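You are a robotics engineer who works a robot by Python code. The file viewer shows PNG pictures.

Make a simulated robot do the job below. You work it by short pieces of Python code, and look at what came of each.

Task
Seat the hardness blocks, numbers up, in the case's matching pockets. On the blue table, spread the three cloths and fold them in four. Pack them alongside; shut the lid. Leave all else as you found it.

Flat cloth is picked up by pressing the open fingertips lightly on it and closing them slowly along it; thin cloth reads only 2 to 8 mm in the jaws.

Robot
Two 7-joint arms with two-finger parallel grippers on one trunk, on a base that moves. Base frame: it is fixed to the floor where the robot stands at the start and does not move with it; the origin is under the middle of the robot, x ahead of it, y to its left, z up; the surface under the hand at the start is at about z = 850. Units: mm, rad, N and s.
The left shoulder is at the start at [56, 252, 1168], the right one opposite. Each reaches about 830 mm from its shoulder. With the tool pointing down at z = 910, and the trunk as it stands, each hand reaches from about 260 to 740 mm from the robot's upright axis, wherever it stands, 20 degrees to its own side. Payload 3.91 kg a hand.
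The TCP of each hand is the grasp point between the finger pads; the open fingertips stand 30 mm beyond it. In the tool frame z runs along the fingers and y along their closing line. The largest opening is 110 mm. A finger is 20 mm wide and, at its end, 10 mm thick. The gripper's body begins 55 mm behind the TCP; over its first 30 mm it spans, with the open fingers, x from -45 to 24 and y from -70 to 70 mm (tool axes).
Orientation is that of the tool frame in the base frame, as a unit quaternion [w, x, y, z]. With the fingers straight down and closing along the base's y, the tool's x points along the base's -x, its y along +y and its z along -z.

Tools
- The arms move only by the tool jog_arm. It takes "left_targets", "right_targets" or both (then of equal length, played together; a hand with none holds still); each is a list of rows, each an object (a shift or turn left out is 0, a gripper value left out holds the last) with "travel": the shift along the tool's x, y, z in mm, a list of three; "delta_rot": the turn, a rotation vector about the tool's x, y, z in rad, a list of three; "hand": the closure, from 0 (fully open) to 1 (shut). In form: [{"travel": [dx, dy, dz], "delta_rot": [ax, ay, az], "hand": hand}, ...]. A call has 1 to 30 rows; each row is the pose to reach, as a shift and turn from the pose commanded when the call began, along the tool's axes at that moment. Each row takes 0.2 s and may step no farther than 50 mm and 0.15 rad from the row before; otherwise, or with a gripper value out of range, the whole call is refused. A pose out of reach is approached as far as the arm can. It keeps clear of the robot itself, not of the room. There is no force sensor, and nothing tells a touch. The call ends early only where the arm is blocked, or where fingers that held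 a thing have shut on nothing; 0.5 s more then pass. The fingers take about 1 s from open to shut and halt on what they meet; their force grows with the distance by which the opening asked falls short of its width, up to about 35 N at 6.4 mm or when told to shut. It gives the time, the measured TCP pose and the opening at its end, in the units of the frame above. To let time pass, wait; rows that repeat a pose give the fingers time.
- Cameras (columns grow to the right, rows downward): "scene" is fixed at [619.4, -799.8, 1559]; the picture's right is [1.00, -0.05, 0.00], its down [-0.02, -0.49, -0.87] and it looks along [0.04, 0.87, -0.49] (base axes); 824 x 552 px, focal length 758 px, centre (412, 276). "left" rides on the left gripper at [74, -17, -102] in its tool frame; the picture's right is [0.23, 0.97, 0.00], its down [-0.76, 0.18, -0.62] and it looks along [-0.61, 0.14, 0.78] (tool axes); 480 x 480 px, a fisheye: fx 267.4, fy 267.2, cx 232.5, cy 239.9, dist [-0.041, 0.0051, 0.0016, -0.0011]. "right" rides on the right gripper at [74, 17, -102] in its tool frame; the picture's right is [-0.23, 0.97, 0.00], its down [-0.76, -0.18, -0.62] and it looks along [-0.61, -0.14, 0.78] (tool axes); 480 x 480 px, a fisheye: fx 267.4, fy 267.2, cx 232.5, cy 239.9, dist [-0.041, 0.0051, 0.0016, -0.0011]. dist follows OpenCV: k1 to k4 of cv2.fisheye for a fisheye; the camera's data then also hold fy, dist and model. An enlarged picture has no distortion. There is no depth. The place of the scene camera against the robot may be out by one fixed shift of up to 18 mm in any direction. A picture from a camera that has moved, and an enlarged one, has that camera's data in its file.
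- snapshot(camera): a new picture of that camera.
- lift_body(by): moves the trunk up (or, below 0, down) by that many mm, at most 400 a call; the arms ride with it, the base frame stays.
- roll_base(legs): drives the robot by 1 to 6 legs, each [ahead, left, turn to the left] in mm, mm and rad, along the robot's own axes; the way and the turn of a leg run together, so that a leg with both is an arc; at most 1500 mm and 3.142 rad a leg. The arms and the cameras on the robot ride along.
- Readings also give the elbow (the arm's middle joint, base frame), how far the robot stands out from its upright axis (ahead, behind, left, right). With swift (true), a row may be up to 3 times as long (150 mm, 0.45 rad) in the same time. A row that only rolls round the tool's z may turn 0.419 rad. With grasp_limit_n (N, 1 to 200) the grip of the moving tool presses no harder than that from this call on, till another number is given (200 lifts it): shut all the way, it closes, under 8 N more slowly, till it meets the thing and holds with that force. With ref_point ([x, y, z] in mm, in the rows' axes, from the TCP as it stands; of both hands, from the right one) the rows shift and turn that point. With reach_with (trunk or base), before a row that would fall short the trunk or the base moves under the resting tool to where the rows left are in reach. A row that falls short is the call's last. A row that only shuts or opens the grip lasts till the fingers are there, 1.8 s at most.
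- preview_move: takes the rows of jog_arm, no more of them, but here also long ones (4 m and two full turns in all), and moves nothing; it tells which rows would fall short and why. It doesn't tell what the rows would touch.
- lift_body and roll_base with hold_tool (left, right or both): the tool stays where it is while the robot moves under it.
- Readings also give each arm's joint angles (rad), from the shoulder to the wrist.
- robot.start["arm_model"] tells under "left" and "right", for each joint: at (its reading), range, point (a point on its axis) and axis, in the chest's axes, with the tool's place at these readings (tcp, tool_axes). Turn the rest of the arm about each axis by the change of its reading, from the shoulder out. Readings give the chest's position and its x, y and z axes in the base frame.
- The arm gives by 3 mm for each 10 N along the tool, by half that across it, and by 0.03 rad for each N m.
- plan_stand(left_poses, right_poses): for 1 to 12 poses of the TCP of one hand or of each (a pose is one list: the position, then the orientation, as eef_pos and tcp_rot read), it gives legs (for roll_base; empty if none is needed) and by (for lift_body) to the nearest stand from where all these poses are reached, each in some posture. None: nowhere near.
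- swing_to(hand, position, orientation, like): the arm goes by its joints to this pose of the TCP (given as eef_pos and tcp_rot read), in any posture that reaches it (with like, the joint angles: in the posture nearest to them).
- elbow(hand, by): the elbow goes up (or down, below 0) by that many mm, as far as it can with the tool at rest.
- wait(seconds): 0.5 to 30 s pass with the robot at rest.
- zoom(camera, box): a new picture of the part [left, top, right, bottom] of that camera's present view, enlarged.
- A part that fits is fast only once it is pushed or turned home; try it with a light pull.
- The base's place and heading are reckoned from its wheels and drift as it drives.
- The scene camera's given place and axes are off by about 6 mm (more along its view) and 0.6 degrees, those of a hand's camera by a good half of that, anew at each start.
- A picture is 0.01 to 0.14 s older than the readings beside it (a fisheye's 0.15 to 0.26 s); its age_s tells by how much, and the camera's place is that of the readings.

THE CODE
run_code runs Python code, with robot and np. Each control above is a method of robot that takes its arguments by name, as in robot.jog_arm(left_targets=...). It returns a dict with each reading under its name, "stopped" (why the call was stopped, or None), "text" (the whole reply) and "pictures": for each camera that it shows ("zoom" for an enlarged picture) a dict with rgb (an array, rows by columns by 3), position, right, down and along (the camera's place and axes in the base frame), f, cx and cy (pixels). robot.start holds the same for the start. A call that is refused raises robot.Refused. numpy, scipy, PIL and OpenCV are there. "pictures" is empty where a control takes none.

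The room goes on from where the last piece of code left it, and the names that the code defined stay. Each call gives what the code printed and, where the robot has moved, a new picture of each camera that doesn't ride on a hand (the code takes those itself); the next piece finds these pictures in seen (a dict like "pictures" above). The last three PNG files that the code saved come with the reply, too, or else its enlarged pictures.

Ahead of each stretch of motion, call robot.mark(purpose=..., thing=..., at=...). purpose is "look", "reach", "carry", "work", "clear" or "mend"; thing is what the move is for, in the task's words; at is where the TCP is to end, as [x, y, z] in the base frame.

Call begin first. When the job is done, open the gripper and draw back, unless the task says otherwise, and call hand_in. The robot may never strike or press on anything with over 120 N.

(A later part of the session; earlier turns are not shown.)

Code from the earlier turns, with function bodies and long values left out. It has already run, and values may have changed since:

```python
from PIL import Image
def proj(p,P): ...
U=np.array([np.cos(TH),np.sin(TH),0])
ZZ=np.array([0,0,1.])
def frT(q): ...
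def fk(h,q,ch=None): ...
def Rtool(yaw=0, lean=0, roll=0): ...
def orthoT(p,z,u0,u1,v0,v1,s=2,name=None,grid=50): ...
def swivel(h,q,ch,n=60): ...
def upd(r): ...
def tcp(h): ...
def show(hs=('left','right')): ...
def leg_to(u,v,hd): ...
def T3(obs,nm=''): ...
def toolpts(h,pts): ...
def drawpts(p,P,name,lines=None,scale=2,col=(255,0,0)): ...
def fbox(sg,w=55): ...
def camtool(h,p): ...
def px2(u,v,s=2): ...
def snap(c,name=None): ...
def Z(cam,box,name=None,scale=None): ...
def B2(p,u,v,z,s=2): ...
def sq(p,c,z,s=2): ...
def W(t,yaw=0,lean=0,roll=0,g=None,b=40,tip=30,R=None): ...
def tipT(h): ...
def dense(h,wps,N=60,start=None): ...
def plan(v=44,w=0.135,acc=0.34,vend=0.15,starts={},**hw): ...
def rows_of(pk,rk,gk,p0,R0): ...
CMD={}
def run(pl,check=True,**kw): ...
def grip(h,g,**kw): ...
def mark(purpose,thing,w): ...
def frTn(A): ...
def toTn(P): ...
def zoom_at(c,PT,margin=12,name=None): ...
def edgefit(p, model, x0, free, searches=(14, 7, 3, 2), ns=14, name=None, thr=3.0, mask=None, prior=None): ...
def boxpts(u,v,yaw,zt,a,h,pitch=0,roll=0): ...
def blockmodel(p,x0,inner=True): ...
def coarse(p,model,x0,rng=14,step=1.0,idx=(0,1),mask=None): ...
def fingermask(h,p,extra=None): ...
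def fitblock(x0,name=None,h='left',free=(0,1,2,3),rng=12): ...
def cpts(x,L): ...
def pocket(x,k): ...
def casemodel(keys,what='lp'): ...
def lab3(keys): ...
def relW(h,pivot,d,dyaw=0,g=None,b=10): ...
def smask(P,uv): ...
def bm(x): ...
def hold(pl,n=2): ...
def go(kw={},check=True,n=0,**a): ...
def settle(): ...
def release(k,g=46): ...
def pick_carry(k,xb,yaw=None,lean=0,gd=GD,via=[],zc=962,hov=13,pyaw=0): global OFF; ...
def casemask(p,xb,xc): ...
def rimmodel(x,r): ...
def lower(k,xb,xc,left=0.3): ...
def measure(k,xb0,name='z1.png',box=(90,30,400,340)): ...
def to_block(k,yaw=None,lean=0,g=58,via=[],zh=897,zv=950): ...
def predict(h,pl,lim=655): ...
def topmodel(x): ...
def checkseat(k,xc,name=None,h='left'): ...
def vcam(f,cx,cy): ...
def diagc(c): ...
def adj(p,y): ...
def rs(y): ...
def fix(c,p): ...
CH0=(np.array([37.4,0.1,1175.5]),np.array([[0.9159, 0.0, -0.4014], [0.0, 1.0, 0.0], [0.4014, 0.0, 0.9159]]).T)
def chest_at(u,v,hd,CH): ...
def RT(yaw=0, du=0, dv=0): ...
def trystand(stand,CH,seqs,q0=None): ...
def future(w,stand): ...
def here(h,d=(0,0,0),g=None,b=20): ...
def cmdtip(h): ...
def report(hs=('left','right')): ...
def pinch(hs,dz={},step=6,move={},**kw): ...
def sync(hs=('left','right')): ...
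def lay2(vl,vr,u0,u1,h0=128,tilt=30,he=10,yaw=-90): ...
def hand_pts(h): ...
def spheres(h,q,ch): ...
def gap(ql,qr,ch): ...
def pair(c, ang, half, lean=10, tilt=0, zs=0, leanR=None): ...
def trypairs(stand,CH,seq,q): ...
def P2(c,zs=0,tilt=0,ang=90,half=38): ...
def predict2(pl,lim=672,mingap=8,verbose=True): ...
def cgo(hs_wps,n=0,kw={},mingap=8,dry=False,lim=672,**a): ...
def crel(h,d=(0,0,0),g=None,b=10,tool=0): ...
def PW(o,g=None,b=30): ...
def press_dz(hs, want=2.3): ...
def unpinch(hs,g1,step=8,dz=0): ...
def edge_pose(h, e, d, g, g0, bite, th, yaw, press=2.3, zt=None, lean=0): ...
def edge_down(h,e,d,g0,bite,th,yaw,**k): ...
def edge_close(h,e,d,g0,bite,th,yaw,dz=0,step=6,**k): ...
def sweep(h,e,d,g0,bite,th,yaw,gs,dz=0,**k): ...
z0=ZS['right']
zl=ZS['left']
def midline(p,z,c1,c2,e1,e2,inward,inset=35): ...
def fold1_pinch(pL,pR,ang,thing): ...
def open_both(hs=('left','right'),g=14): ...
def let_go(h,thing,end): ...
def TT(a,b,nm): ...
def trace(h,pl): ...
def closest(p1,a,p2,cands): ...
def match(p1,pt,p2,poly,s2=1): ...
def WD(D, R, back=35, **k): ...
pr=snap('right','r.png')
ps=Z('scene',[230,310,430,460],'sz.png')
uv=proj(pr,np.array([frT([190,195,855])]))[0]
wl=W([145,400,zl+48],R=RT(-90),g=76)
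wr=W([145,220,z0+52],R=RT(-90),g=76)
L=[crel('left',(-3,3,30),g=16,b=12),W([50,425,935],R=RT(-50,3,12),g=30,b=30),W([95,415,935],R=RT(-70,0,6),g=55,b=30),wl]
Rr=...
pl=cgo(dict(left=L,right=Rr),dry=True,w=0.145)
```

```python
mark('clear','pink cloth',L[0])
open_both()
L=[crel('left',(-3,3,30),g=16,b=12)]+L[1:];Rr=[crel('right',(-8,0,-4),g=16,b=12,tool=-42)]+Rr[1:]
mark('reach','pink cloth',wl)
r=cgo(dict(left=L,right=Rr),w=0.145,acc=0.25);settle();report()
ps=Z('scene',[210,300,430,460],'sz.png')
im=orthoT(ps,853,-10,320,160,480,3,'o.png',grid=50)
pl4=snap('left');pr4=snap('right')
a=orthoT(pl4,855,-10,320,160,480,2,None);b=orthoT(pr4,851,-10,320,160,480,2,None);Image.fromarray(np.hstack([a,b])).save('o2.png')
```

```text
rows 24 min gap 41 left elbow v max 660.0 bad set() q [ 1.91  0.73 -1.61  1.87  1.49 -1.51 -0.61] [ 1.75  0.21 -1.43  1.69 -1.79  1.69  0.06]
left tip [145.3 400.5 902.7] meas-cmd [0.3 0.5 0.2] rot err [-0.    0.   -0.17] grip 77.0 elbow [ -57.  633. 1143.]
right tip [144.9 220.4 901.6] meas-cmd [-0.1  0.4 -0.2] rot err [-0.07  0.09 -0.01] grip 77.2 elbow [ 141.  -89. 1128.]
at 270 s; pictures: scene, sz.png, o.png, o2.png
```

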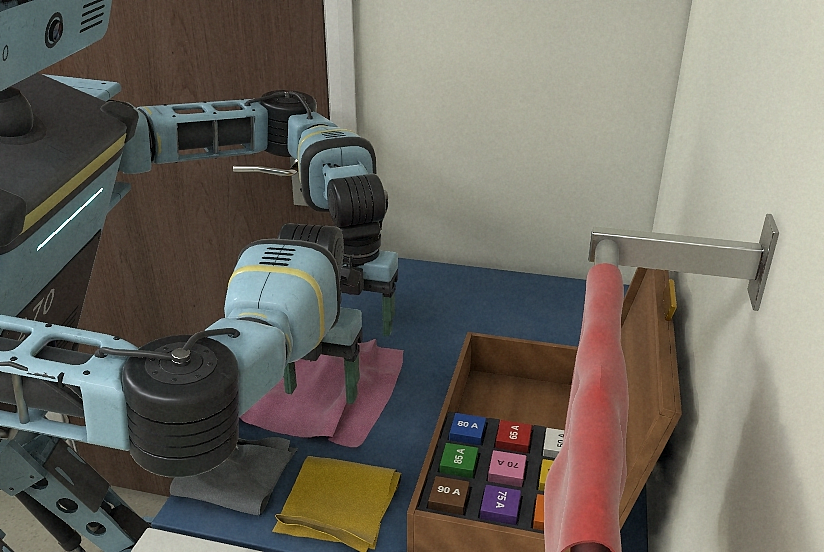

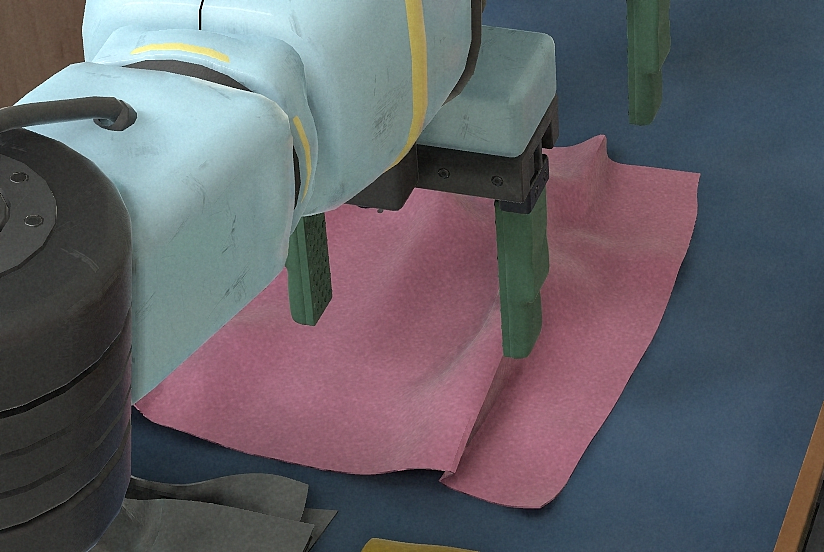

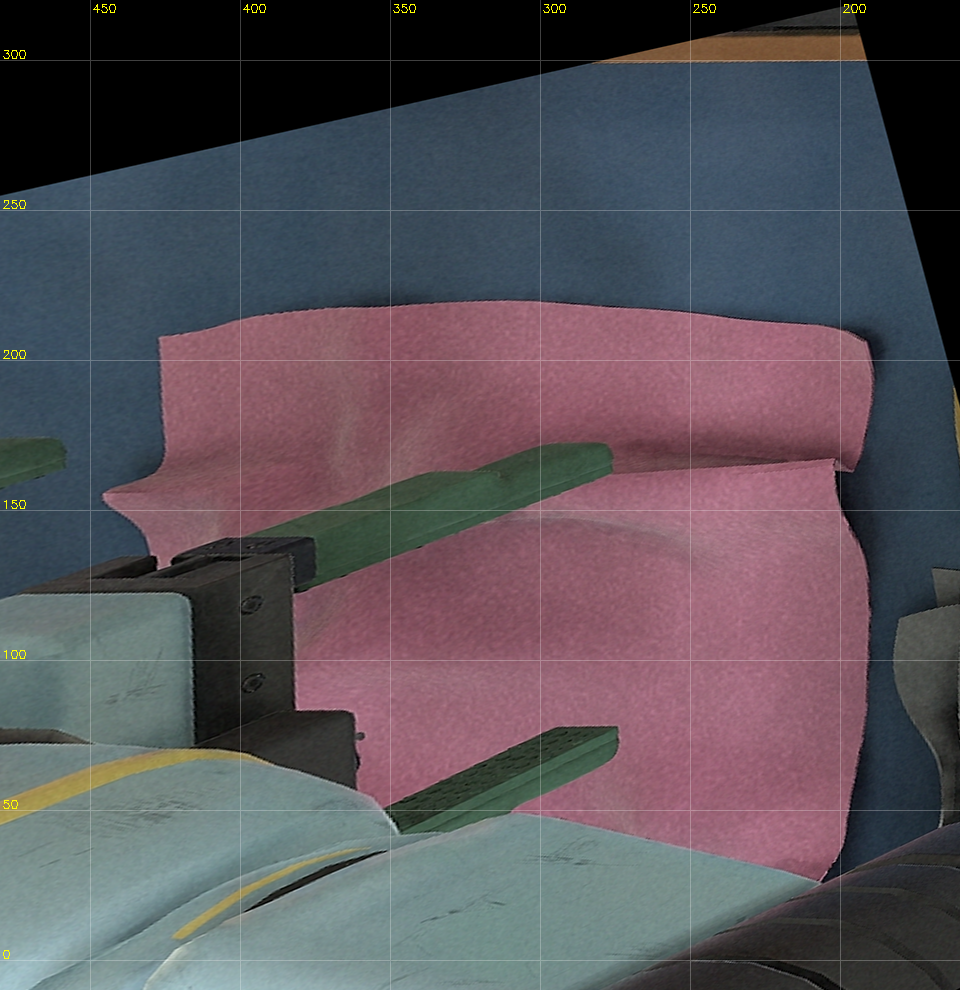

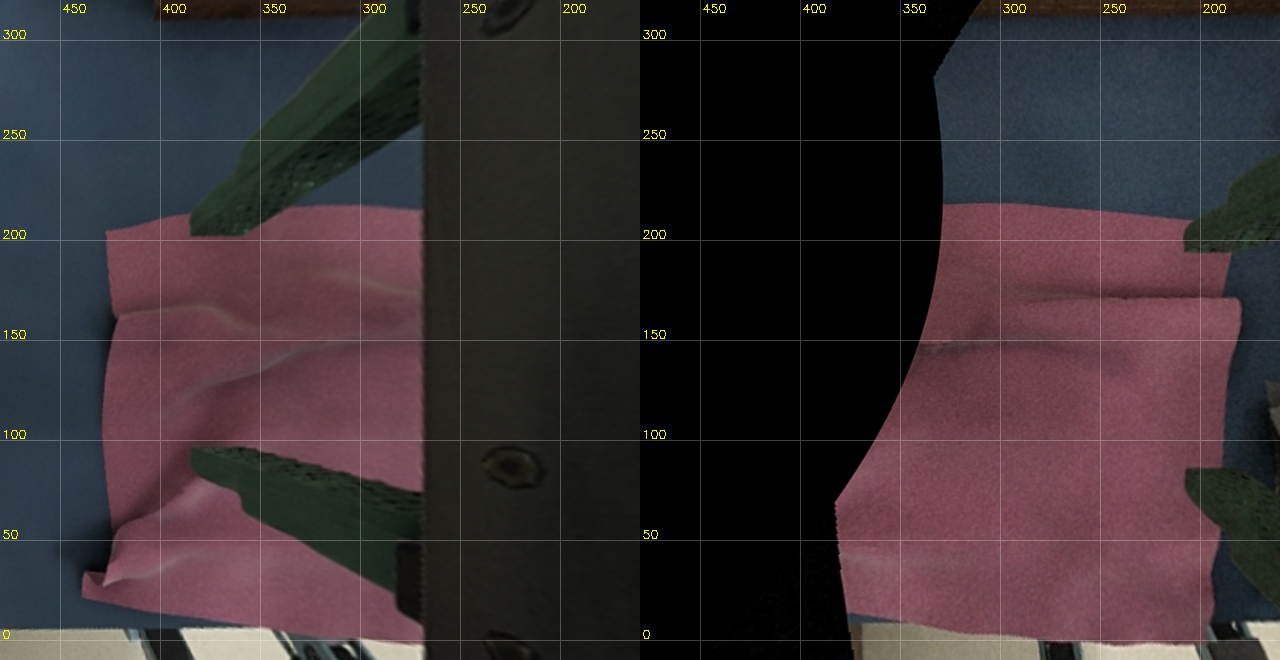

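```python
Rq=RT(-90)
wl=W([147,399,zl-2.4],R=Rq,g=77);wr=W([147,221,z0-2.4],R=Rq,g=77)
mark('reach','pink cloth',wl)
r=cgo(dict(left=[dict(wl,p=wl['p']+10*ZZ,b=5),wl],right=[dict(wr,p=wr['p']+10*ZZ,b=5),wr]),v=20,vend=0.08,acc=0.25,n=1);report()
dz=press_dz(['left','right'],2.6);print(dz)
gs=np.array([81,86,91,96,101,105,105,105,105.]);du=np.array([3,7,11,16,22,28,34,38,39.])
mark('work','pink cloth',wl['p']+39*U)
r=run({h:(np.array([CMD[h][0]+dz[h]*ZZ+d*U for d in du]),np.array([CMD[h][1]]*len(du)),gs,*CMD[h]) for h in('left','right')},check=False)
if r.get('stopped'):sync()
report()
wl=W([148,399,zl+44],R=Rq,g=50);wr=W([148,221,z0+44],R=Rq,g=50)
mark('clear','pink cloth',wl)
r=cgo(dict(left=[crel('left',(0,0,22),g=105,b=10),wl],right=[crel('right',(0,0,22),g=105,b=10),wr]),v=30);settle()
ps=Z('scene',[210,300,450,470],'sz.png')
im=orthoT(ps,853,-10,320,160,480,3,'o.png',grid=50)
pl4=snap('left');pr4=snap('right')
a=orthoT(pl4,855,-10,320,160,480,2,None);b=orthoT(pr4,851,-10,320,160,480,2,None);Image.fromarray(np.hstack([a,b])).save('o2.png')
```

```text
rows 7 min gap 38 left elbow v max 633.0 bad set() q [ 1.82  0.71 -1.64  1.82  1.4  -1.43 -0.62] [ 1.78  0.21 -1.63  1.64 -1.77  1.49  0.06]
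left tip [147.5 398.6 854.6] meas-cmd [ 0.5 -0.4  2.5] rot err [-0.16  0.02 -0.17] grip 76.9 elbow [ -54.  628. 1123.]
right tip [146.9 221.2 850. ] meas-cmd [-0.1  0.2  2.6] rot err [-0.16  0.02 -0.01] grip 76.2 elbow [ 136.  -86. 1100.]
{'left': -0.09988000323992319, 'right': 0.00011994686351490813}
left tip [184.6 398.7 855. ] meas-cmd [-1.4 -0.3  3. ] rot err [-0.18 -0.14  0.25] grip 104.3 elbow [ -36.  609. 1120.]
right tip [183.6 221.7 850. ] meas-cmd [-2.4  0.7  2.6] rot err [0.   0.   0.09] grip 105.2 elbow [ 137.  -81. 1103.]
rows 6 min gap 38 left elbow v max 630.0 bad set() q [ 1.89  0.72 -1.6   1.84  1.48 -1.51 -0.62] [ 1.85  0.21 -1.57  1.66 -1.7   1.55  0.07]
at 277 s; pictures: scene, sz.png, o.png, o2.png
```

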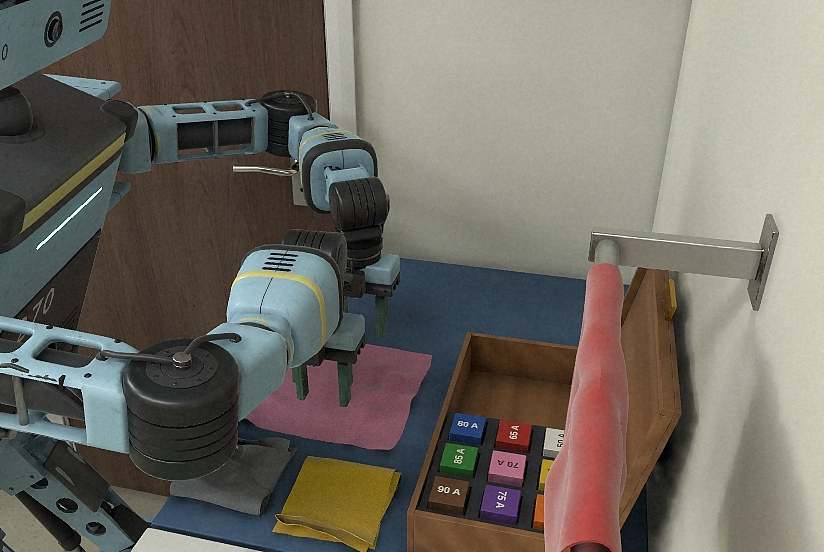

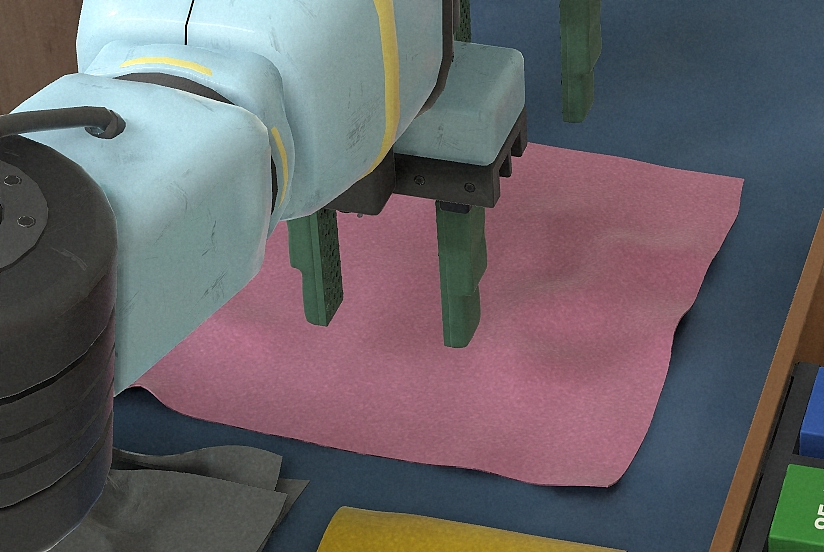

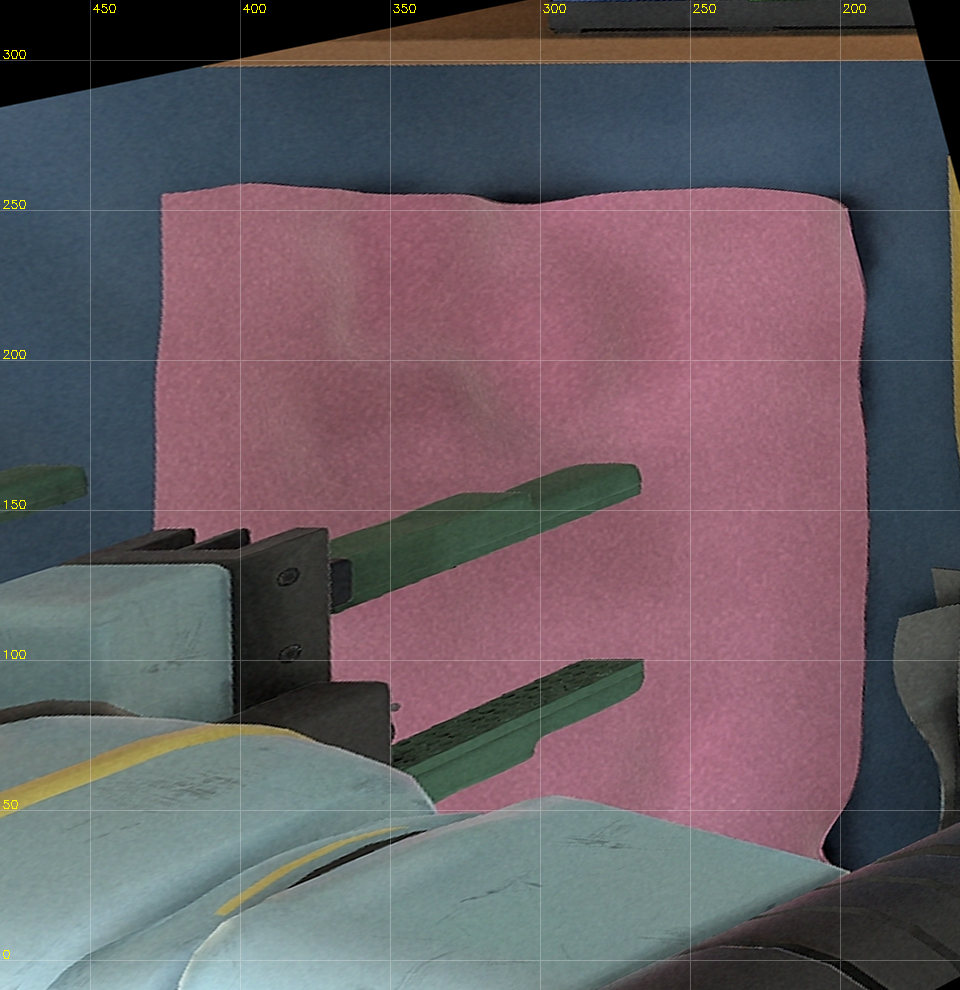

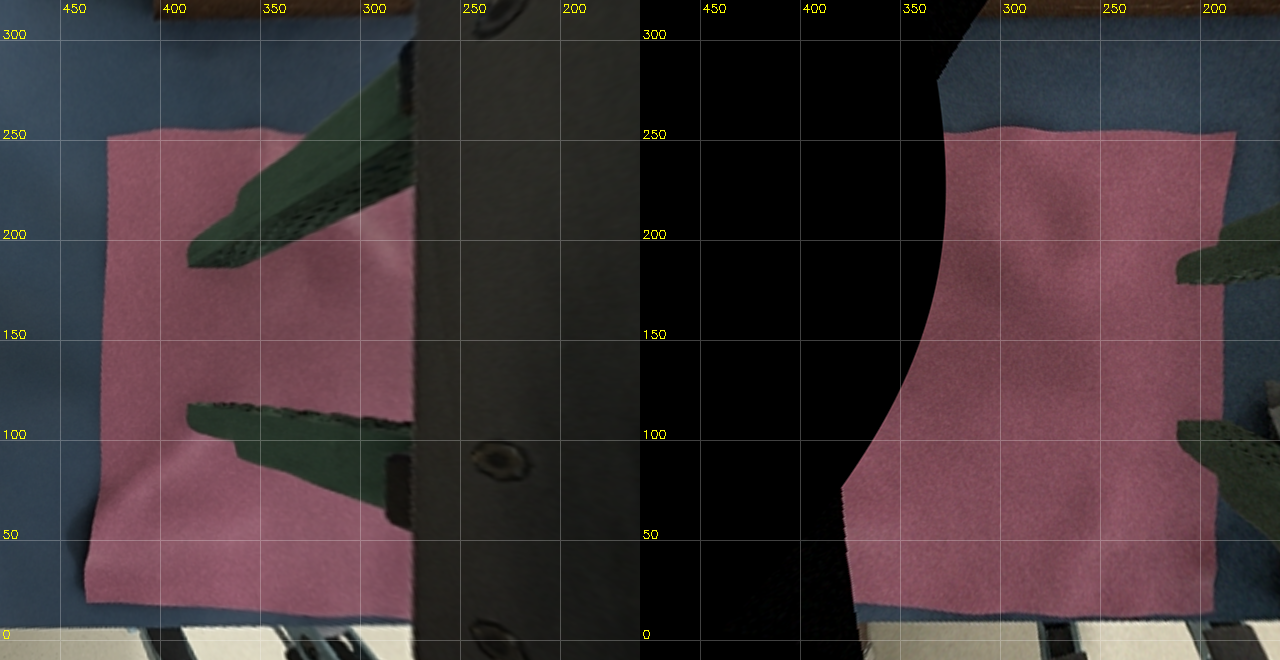

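```python
m=fold1_pinch(np.array([134.5,397]),np.array([133.5,221]),-0.3,'pink cloth');print(m)
if m>1.0:
    Rq=RT(-90.3)
    L=[W([134.5,397,zl+30],R=Rq,b=10),W([140,397,zl+128],R=Rq,b=20),W([185,397,zl+146],R=Rq,b=25),W([275,397,zl+142],R=RT(-90,2))]
    Rr=[W([133.5,221,z0+30],R=Rq,b=10),W([139.5,221,z0+128],R=Rq,b=20),W([185,221,z0+146],R=Rq,b=25),W([275,221,z0+142],R=RT(-90,2))]
    mark('work','pink cloth',L[-1])
    r=cgo(dict(left=L,right=Rr),v=28);settle();report()
ps=Z('scene',[300,230,520,440],'sz.png');pl4=snap('left','l.png');pr4=snap('right','r.png')
```

```text
rows 6 min gap 36 left elbow v max 633.0 bad set() q [ 1.82  0.73 -1.65  1.87  1.4  -1.43 -0.6 ] [ 1.78  0.21 -1.63  1.68 -1.78  1.49  0.11]
left tip [134.1 397.2 854.6] meas-cmd [-0.4  0.2  2.4] rot err [-0.23  0.12 -0.21] grip 50.2 elbow [ -59.  632. 1121.]
right tip [133.4 221.1 850.2] meas-cmd [-0.1  0.1  2.7] rot err [-0.07  0.09 -0.21] grip 50.4 elbow [ 135.  -86. 1099.]
left tip [134.6 397.  854.6] meas-cmd [ 0.1 -0.   2.3] rot err [-0.16  0.02 -0.05] grip 1.9 elbow [ -59.  632. 1120.]
right tip [133.4 221.6 850.2] meas-cmd [-0.1  0.6  2.3] rot err [-0.07  0.09  0.11] grip 2.2 elbow [ 135.  -86. 1099.]
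1.9
rows 12 min gap 36 left elbow v max 635.0 bad set() q [ 2.04  0.43 -1.52  1.26  1.58 -1.63 -0.93] [ 2.01  0.13 -1.47  1.18 -1.62  1.66 -0.34]
left tip [275.2 396.3 996.2] meas-cmd [ 0.2 -0.7 -0.3] rot err [0.12 0.03 0.09] grip 1.9 elbow [   6.  556. 1190.]
right tip [275.4 220.5 992. ] meas-cmd [ 0.4 -0.5  0.2] rot err [ 0.01  0.38 -0.07] grip 2.2 elbow [ 141.  -60. 1180.]
at 289 s; pictures: scene, sz.png, l.png, r.png
```

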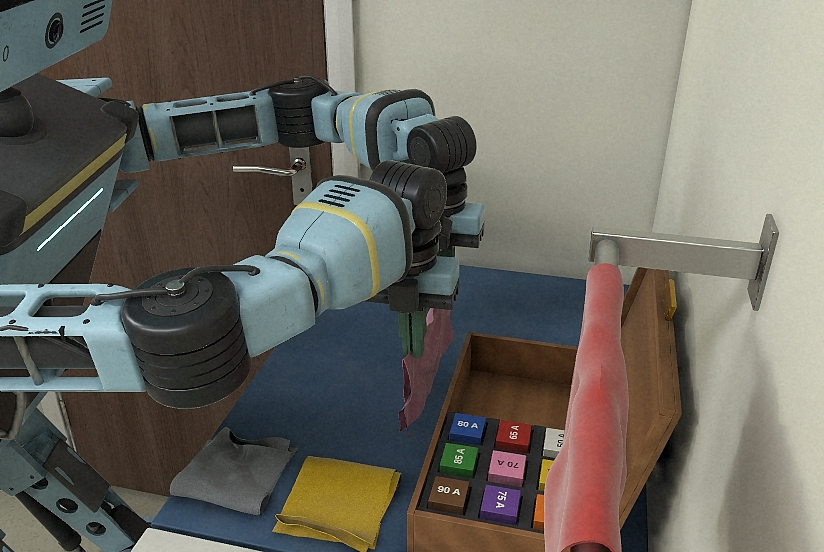

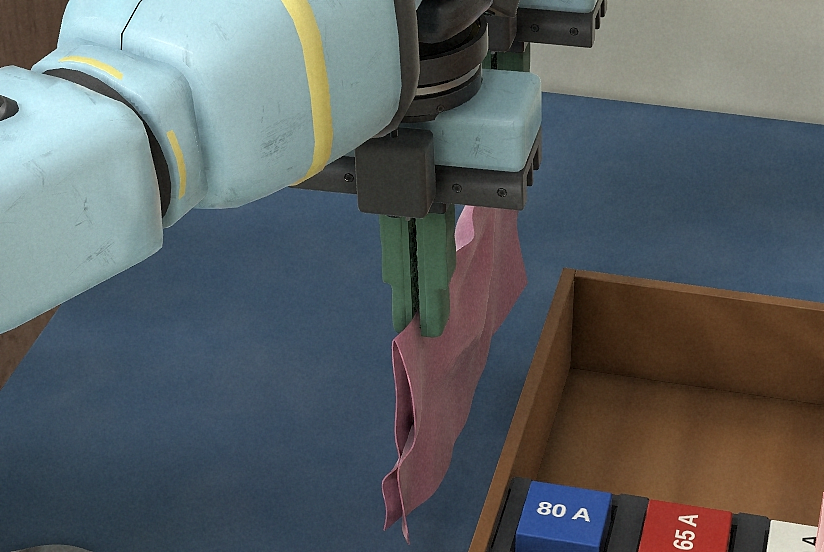

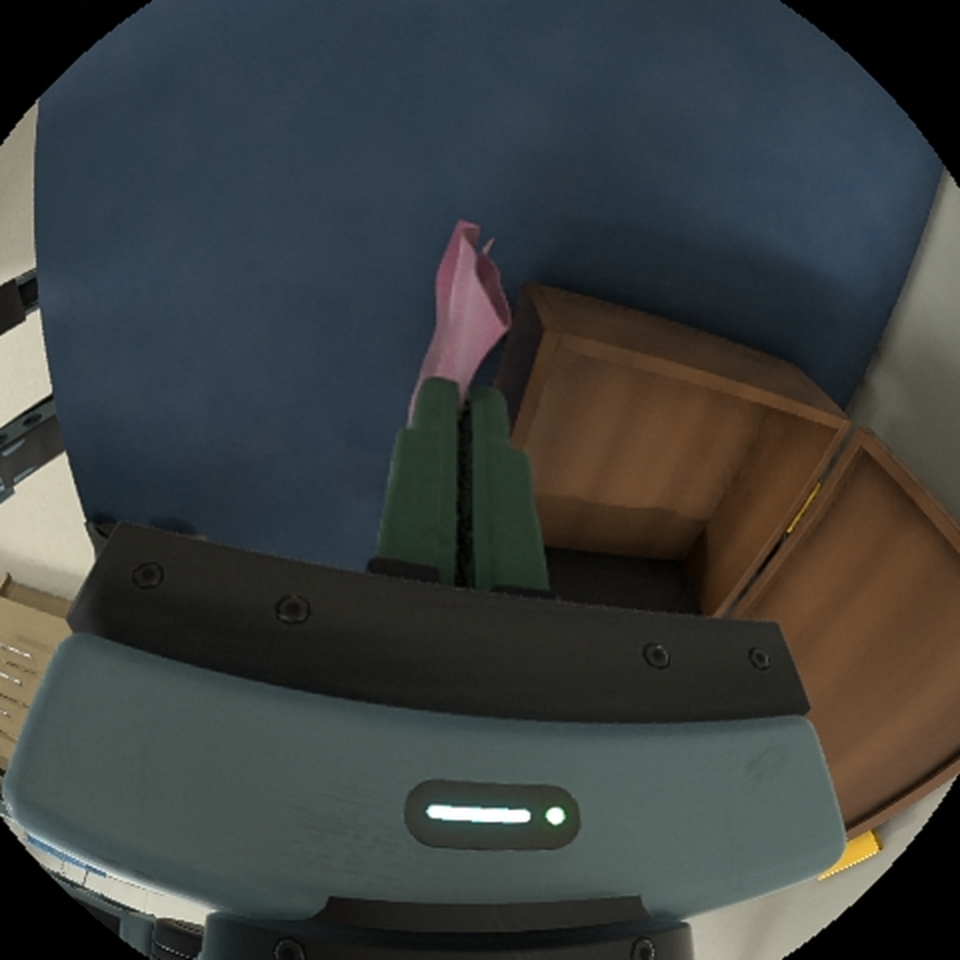

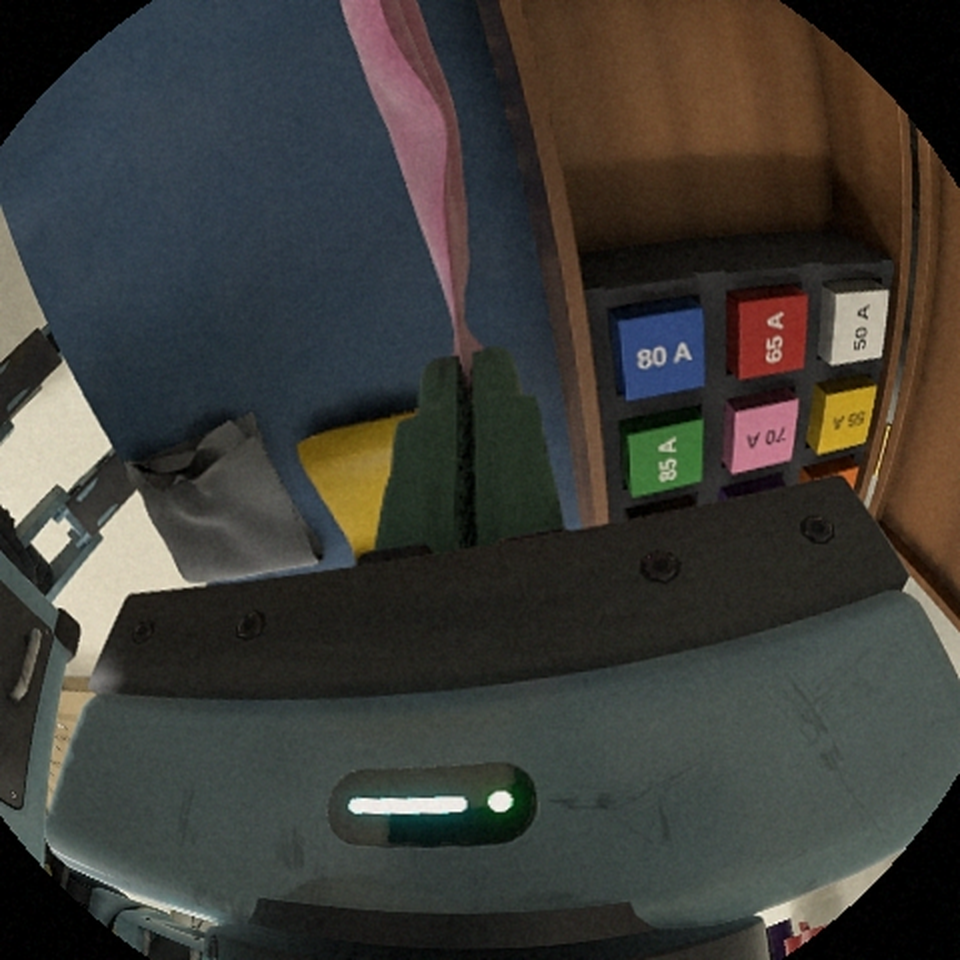

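```python
o=lay2(397.5,220.5,272,122)
mark('work','pink cloth',o['left'][-1])
r=cgo(o,v=20);settle();report()
ps=Z('scene',[250,300,470,460],'sz.png')
im=orthoT(ps,854,80,320,160,480,3,'o.png',grid=50)
```

```text
rows 14 min gap 37 left elbow v max 673.0 bad set() q [ 1.76  0.93 -1.73  2.31  0.72 -1.26 -0.22] [ 1.86  0.11 -1.83  1.98 -2.25  1.65  0.55]
Traceback (most recent call last):
  File "code113", line 4, in <module>
    r=cgo(o,v=20);settle();report()
  File "code55", line 14, in cgo
    pl=plan(starts={h:CMD[h] for h in hs_wps},**hs_wps,**a);predict2(pl,mingap=mingap,lim=lim)
                                                            ~~~~~~~~^^^^^^^^^^^^^^^^^^^^^^^^^^
  File "code55", line 12, in predict2
    assert min(G)>=mingap,'arms too near';assert E[:,1].max()<lim,'elbow near wall'
                                                 ^^^^^^^^^^^^^^^^
AssertionError: elbow near wall
at 289 s; pictures: none, as the robot has not moved
```

```python
o=lay2(397.5,220.5,280,134,tilt=27)
mark('work','pink cloth',o['left'][-1])
r=cgo(o,v=20);settle();report()
ps=Z('scene',[250,300,470,460],'sz.png')
im=orthoT(ps,854,80,320,160,480,3,'o.png',grid=50)
```

```text
rows 13 min gap 37 left elbow v max 667.0 bad set() q [ 1.79  0.9  -1.72  2.24  0.82 -1.26 -0.27] [ 1.86  0.14 -1.8   1.94 -2.2   1.6   0.48]
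left tip [134.1 397.3 864.5] meas-cmd [ 0.1 -0.2  0. ] rot err [ 0.18 -0.14  0.03] grip 1.9 elbow [-106.  667. 1114.]
right tip [134.2 221.  860.2] meas-cmd [0.2 0.5 0.4] rot err [0.16 0.09 0.15] grip 2.2 elbow [ 137.  -65. 1114.]
at 293 s; pictures: scene, sz.png, o.png
```

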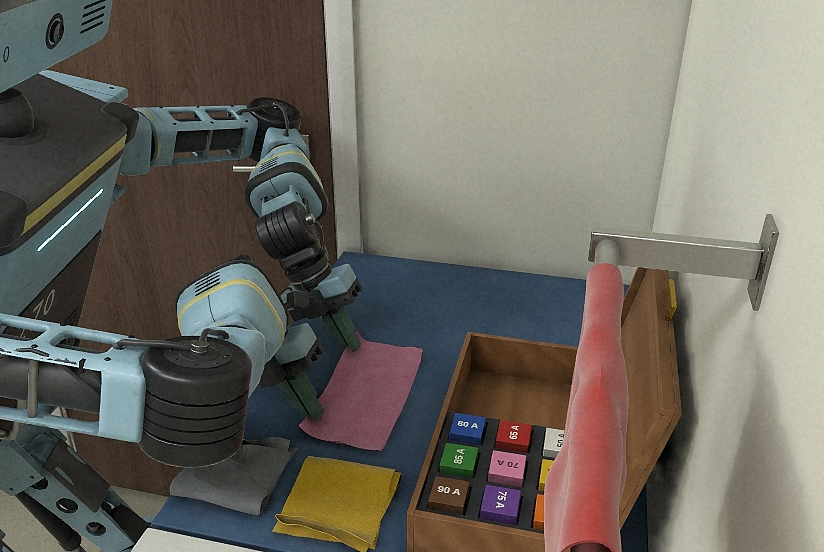

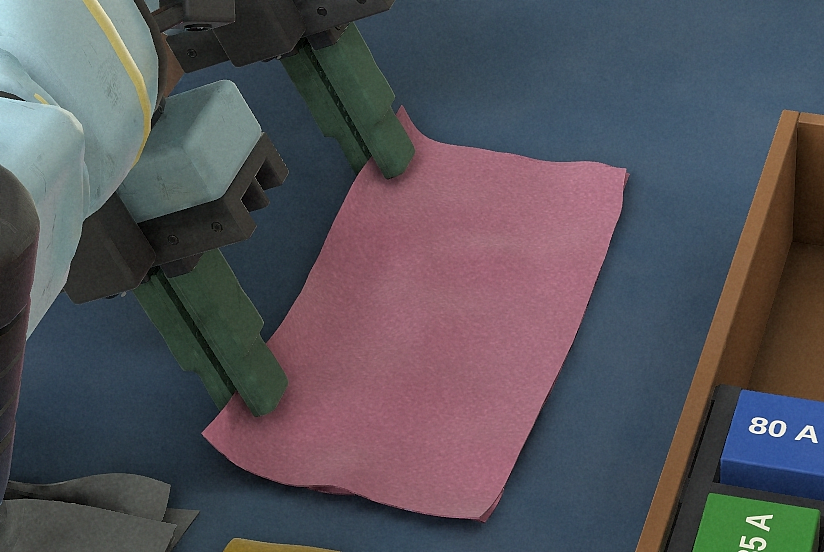

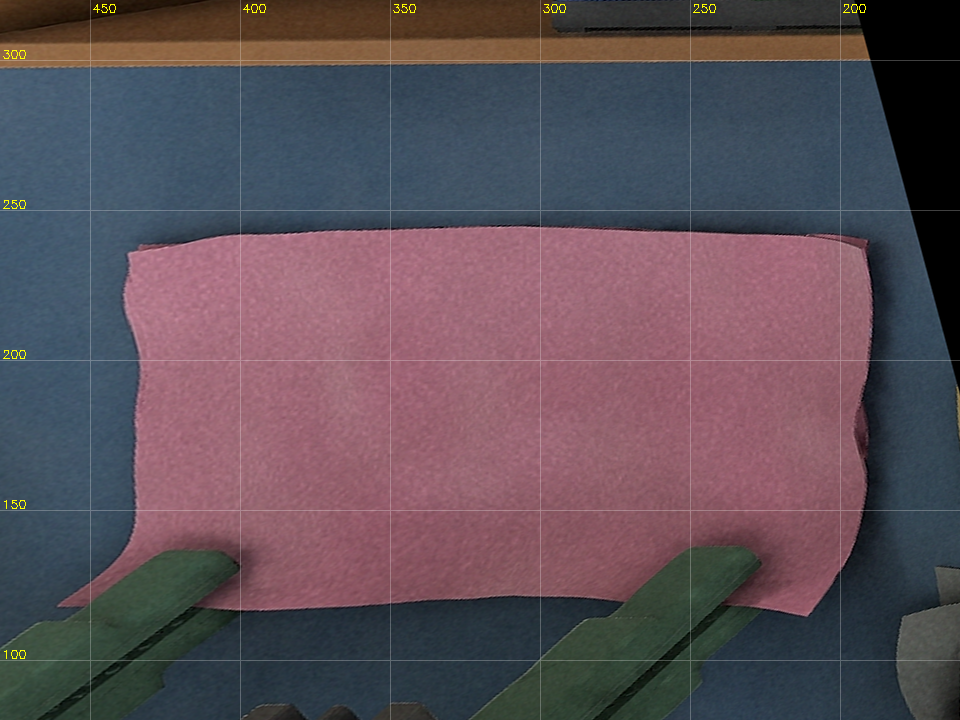

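```python
seq=[([180,430,900],RT(0)),([180,420,853],RT(0)),([180,220,870],RT(0,0,32)),([180,295,853],RT(0)),([414,245,1050],RT(0,0,-20)),([414,358,875],RT(0,0,-15)),([214,140,853],RT(0)),([68,55,853],RT(0)),([414,370,1050],RT(0,0,20)),([414,262,895],RT(0,0,15)),([525,220,1125],Rtool(0,45)),([315,220,935],Rtool(0,0))]
for stand in [(-255,128,-10),(-255,100,-15),(-255,128,-22),(-245,131,-35)]:
    trystand(stand,CH0,dict(left=seq))
```

```text
stand (-255, 128, -10) z 1176.0
   left [180, 430, 900] err 0.0 [ 1.73  1.39 -1.45  2.2   1.46 -1.49  0.98] elbow [ -14.  668. 1148.]  
   left [180, 420, 853] err 0.0 [ 1.65  1.34 -1.51  2.17  1.35 -1.39  1.02] elbow [  -3.  661. 1134.]  
   left [180, 220, 870] err 0.0 [ 1.75  0.39 -1.63  1.82  1.35 -2.04  1.63] elbow [ 166.  410. 1092.] LIM [6]
   left [180, 295, 853] err 0.0 [ 1.63  0.98 -1.47  2.16  1.3  -1.52  1.35] elbow [  84.  587. 1097.]  
   left [414, 245, 1050] err 0.0 [ 1.97  0.59 -1.22  1.09  1.67 -1.64  0.7 ] elbow [ 160.  474. 1173.]  
   left [414, 358, 875] err 0.0 [ 1.7   0.77 -1.29  1.09  1.59 -1.43  0.46] elbow [ 128.  530. 1102.]  
   left [214, 140, 853] err 0.0 [ 1.69  0.49 -1.49  1.8   1.3  -1.58  1.48] elbow [ 157.  443. 1079.]  
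   left [68, 55, 853] err 0.0 [ 1.63  0.2  -1.55  2.01  1.23 -1.67  1.96] elbow [ 157.  350. 1052.]  
   left [414, 370, 1050] err 0.0 [ 2.1   0.56 -1.5   1.07  1.31 -1.95  0.61] elbow [ 161.  464. 1205.]  
   left [414, 262, 895] err 0.0 [ 1.86  0.36 -1.51  0.96  1.28 -1.7   0.77] elbow [ 174.  398. 1128.]  
   left [525, 220, 1125] err 0.0 [ 2.1   0.49 -1.41  1.23  0.97 -1.32  0.93] elbow [ 167.  441. 1208.]  
   left [315, 220, 935] err 0.0 [ 1.84  0.62 -1.4   1.58  1.45 -1.66  1.12] elbow [ 155.  483. 1131.]  
stand (-255, 100, -15) z 1176.0
   left [180, 430, 900] err 0.0 [ 1.74  1.61 -1.5   2.24  1.47 -1.43  0.89] elbow [ -34.  647. 1166.]  
   left [180, 420, 853] err 0.0 [ 1.66  1.56 -1.57  2.21  1.37 -1.32  0.94] elbow [ -18.  642. 1156.]  
   left [180, 220, 870] err 0.0 [ 1.74  0.59 -1.64  1.97  1.36 -2.02  1.68] elbow [ 180.  410. 1096.] LIM [6]
   left [180, 295, 853] err 0.0 [ 1.63  1.2  -1.5   2.25  1.31 -1.45  1.32] elbow [  76.  582. 1118.]  
   left [414, 245, 1050] err 0.0 [ 1.97  0.81 -1.25  1.23  1.73 -1.63  0.71] elbow [ 163.  479. 1173.]  
   left [414, 358, 875] err 0.0 [ 1.69  0.98 -1.33  1.2   1.66 -1.39  0.44] elbow [ 127.  527. 1113.]  
   left [214, 140, 853] err 0.0 [ 1.69  0.7  -1.51  1.95  1.32 -1.54  1.52] elbow [ 168.  445. 1090.]  
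   left [68, 55, 853] err 0.0 [ 1.64  0.38 -1.56  2.16  1.23 -1.65  2.03] elbow [ 180.  342. 1059.]  
   left [414, 370, 1050] err 0.0 [ 2.11  0.78 -1.5   1.23  1.31 -1.97  0.63] elbow [ 166.  469. 1201.]  
   left [414, 262, 895] err 0.0 [ 1.85  0.6  -1.51  1.17  1.3  -1.7   0.83] elbow [ 186.  412. 1130.]  
   left [525, 220, 1125] err 0.0 [ 2.09  0.71 -1.39  1.4   0.97 -1.36  0.95] elbow [ 175.  446. 1201.]  
   left [315, 220, 935] err 0.0 [ 1.83  0.83 -1.4   1.72  1.48 -1.64  1.13] elbow [ 158.  485. 1136.]  
stand (-255, 128, -22) z 1176.0
   left [180, 430, 900] err 0.0 [ 1.72  1.77 -1.52  2.34  1.47 -1.39  0.97] elbow [ -16.  662. 1178.]  
   left [180, 420, 853] err 0.0 [ 1.65  1.7  -1.61  2.31  1.34 -1.27  1.03] elbow [   5.  655. 1170.]  
   left [180, 220, 870] err 0.0 [ 1.73  0.67 -1.63  2.03  1.41 -2.02  1.79] elbow [ 210.  408. 1096.] LIM [6]
   left [180, 295, 853] err 0.0 [ 1.62  1.31 -1.52  2.33  1.29 -1.42  1.43] elbow [ 109.  591. 1127.]  
   left [414, 245, 1050] err 0.0 [ 1.96  0.98 -1.26  1.39  1.75 -1.61  0.81] elbow [ 182.  505. 1172.]  
   left [414, 358, 875] err 0.0 [ 1.66  1.17 -1.35  1.37  1.69 -1.33  0.54] elbow [ 142.  557. 1123.]  
   left [214, 140, 853] err 0.0 [ 1.68  0.79 -1.51  2.02  1.32 -1.53  1.62] elbow [ 199.  448. 1094.]  
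   left [68, 55, 853] err 0.0 [ 1.64  0.42 -1.56  2.18  1.24 -1.64  2.13] elbow [ 207.  330. 1061.]  
   left [414, 370, 1050] err 0.0 [ 2.09  0.95 -1.46  1.38  1.33 -2.02  0.74] elbow [ 187.  494. 1194.] LIM [6]
   left [414, 262, 895] err 0.0 [ 1.83  0.76 -1.5   1.31  1.32 -1.72  0.93] elbow [ 209.  435. 1129.]  
   left [525, 220, 1125] err 0.0 [ 2.08  0.85 -1.38  1.52  0.95 -1.43  1.02] elbow [ 200.  464. 1197.]  
   left [315, 220, 935] err 0.0 [ 1.82  0.96 -1.4   1.82  1.49 -1.63  1.23] elbow [ 184.  499. 1138.]  
stand (-245, 131, -35) z 1176.0
   left [180, 430, 900] err 0.0 [ 1.69  2.21 -1.61  2.47  1.46 -1.26  0.88] elbow [ -29.  635. 1217.]  
   left [180, 420, 853] err 0.0 [ 1.67  2.12 -1.77  2.44  1.3  -1.14  0.98] elbow [   1.  633. 1207.]  
   left [180, 220, 870] err 0.0 [ 1.72  0.96 -1.67  2.26  1.46 -1.95  1.96] elbow [ 262.  396. 1110.]  
   left [180, 295, 853] err 0.0 [ 1.64  1.69 -1.67  2.52  1.23 -1.29  1.49] elbow [ 129.  584. 1168.] LIM [4]
   left [414, 245, 1050] err 0.0 [ 1.98  1.41 -1.3   1.66  1.82 -1.57  0.89] elbow [ 197.  525. 1175.]  
   left [414, 358, 875] err 0.0 [ 1.71  1.59 -1.54  1.61  1.8  -1.18  0.56] elbow [ 155.  566. 1162.]  
   left [214, 140, 853] err 0.0 [ 1.7   1.11 -1.58  2.26  1.31 -1.45  1.77] elbow [ 246.  444. 1119.]  
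   left [68, 55, 853] err 0.0 [ 1.66  0.63 -1.61  2.38  1.22 -1.6   2.36] elbow [ 266.  292. 1074.]  
   left [414, 370, 1050] err 0.0 [ 2.08  1.36 -1.41  1.66  1.37 -2.08  0.82] elbow [ 208.  512. 1181.] LIM [6]
   left [414, 262, 895] err 0.0 [ 1.81  1.17 -1.53  1.63  1.37 -1.69  1.07] elbow [ 241.  459. 1142.]  
   left [525, 220, 1125] err 0.0 [ 2.09  1.24 -1.36  1.79  0.96 -1.52  1.09] elbow [ 230.  479. 1188.]  
   left [315, 220, 935] err 0.0 [ 1.85  1.36 -1.46  2.07  1.54 -1.57  1.32] elbow [ 209.  510. 1157.]
at 293 s; pictures: none, as the robot has not moved
```

```python
L=[crel('left',(-6,0,35),g=16,b=12),W([160,405,zl+62],R=RT(-55,10,4),g=30,b=25),W([182,417,zl+44],R=RT(0),g=44)]
Rr=[crel('right',(-8,0,35),g=16,b=12),W([130,130,z0+110],R=RT(-80,12,0),g=30,b=60),W([110,-130,1000],R=RT(-60),g=44)]
pl=cgo(dict(left=L,right=Rr),dry=True,w=0.145,lim=700);trace('left',pl)
print(robot.preview_move(left_targets=rows_of(*pl['left']),right_targets=rows_of(*pl['right']))['text'])
```

```text
rows 15 min gap 37 left elbow v max 670.0 bad set() q [ 1.8   0.68 -1.46  1.7   1.43 -1.58  0.82] [ 2.06  1.35 -1.45  2.34 -1.43  1.7  -0.91]
0 [131. 397. 882.] [ 1.8   0.91 -1.68  2.27  0.87 -1.3  -0.29] [-108.  670. 1122.] 0.0
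1 [132. 398. 900.] [ 1.84  0.9  -1.65  2.27  0.94 -1.34 -0.26] [-105.  669. 1130.] 0.0
2 [137. 400. 904.] [ 1.85  0.87 -1.62  2.21  1.03 -1.39 -0.18] [ -94.  662. 1133.] 0.0
3 [144. 402. 908.] [ 1.86  0.83 -1.59  2.15  1.11 -1.44 -0.1 ] [ -84.  655. 1135.] 0.0
4 [150. 404. 910.] [ 1.87  0.8  -1.57  2.08  1.18 -1.48 -0.03] [ -75.  648. 1136.] 0.0
5 [157. 406. 911.] [ 1.87  0.77 -1.55  2.    1.25 -1.51  0.04] [ -67.  642. 1136.] 0.0
6 [161. 408. 911.] [ 1.86  0.74 -1.54  1.94  1.29 -1.53  0.13] [ -61.  637. 1134.] 0.0
7 [165. 409. 910.] [ 1.86  0.73 -1.52  1.91  1.32 -1.55  0.24] [ -58.  634. 1133.] 0.0
8 [168. 410. 909.] [ 1.85  0.72 -1.51  1.87  1.34 -1.56  0.35] [ -56.  631. 1131.] 0.0
9 [171. 412. 907.] [ 1.84  0.71 -1.5   1.83  1.36 -1.57  0.46] [ -53.  629. 1128.] 0.0
10 [174. 413. 905.] [ 1.83  0.7  -1.49  1.79  1.38 -1.58  0.57] [ -51.  626. 1126.] 0.0
11 [177. 415. 902.] [ 1.82  0.69 -1.48  1.76  1.4  -1.58  0.67] [ -50.  625. 1123.] 0.0
12 [179. 416. 900.] [ 1.81  0.69 -1.47  1.73  1.41 -1.58  0.74] [ -49.  623. 1121.] 0.0
13 [181. 417. 899.] [ 1.81  0.68 -1.46  1.71  1.42 -1.58  0.8 ] [ -49.  623. 1120.] 0.0
14 [182. 417. 898.] [ 1.8   0.68 -1.46  1.7   1.43 -1.58  0.82] [ -49.  622. 1119.] 0.0
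every row is in reach
at 296 s; pictures: scene
```

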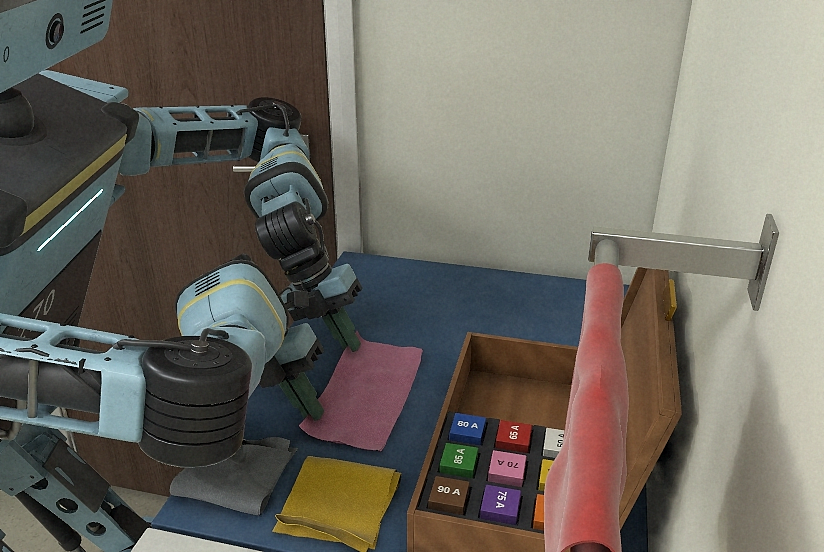

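```python
mark('clear','pink cloth',L[0])
open_both()
L=[crel('left',(-5,0,35),g=16,b=12)]+L[1:]
Rr=[crel('right',(-8,0,35),g=16,b=12),W([145,130,z0+110],R=RT(-80,12,0),g=30,b=60),W([165,-125,1000],R=RT(-60),g=44)]
mark('reach','pink cloth',L[-1])
r=cgo(dict(left=L,right=Rr),w=0.145,acc=0.25,lim=674);settle();report()
ps=Z('scene',[270,310,450,470],'sz.png')
pl5=snap('left','l.png')
a=orthoT(pl5,856,90,280,160,470,3,None);b=orthoT(ps,854,90,280,160,470,3,None);Image.fromarray(np.vstack([a,b])).save('o2.png')
```

```text
rows 16 min gap 37 left elbow v max 670.0 bad set() q [ 1.8   0.68 -1.46  1.7   1.43 -1.58  0.82] [ 2.06  1.24 -1.48  2.14 -1.46  1.69 -1.  ]
left tip [182.2 417.1 898.6] meas-cmd [0.2 0.1 0.1] rot err [-0.21  0.15 -0.09] grip 43.0 elbow [ -48.  621. 1119.]
right tip [ 163.9 -125.1  998.9] meas-cmd [-1.1 -0.1 -1.1] rot err [-0.34  0.12  0.5 ] grip 44.2 elbow [  -3. -384. 1177.]
at 301 s; pictures: scene, sz.png, l.png, o2.png
```

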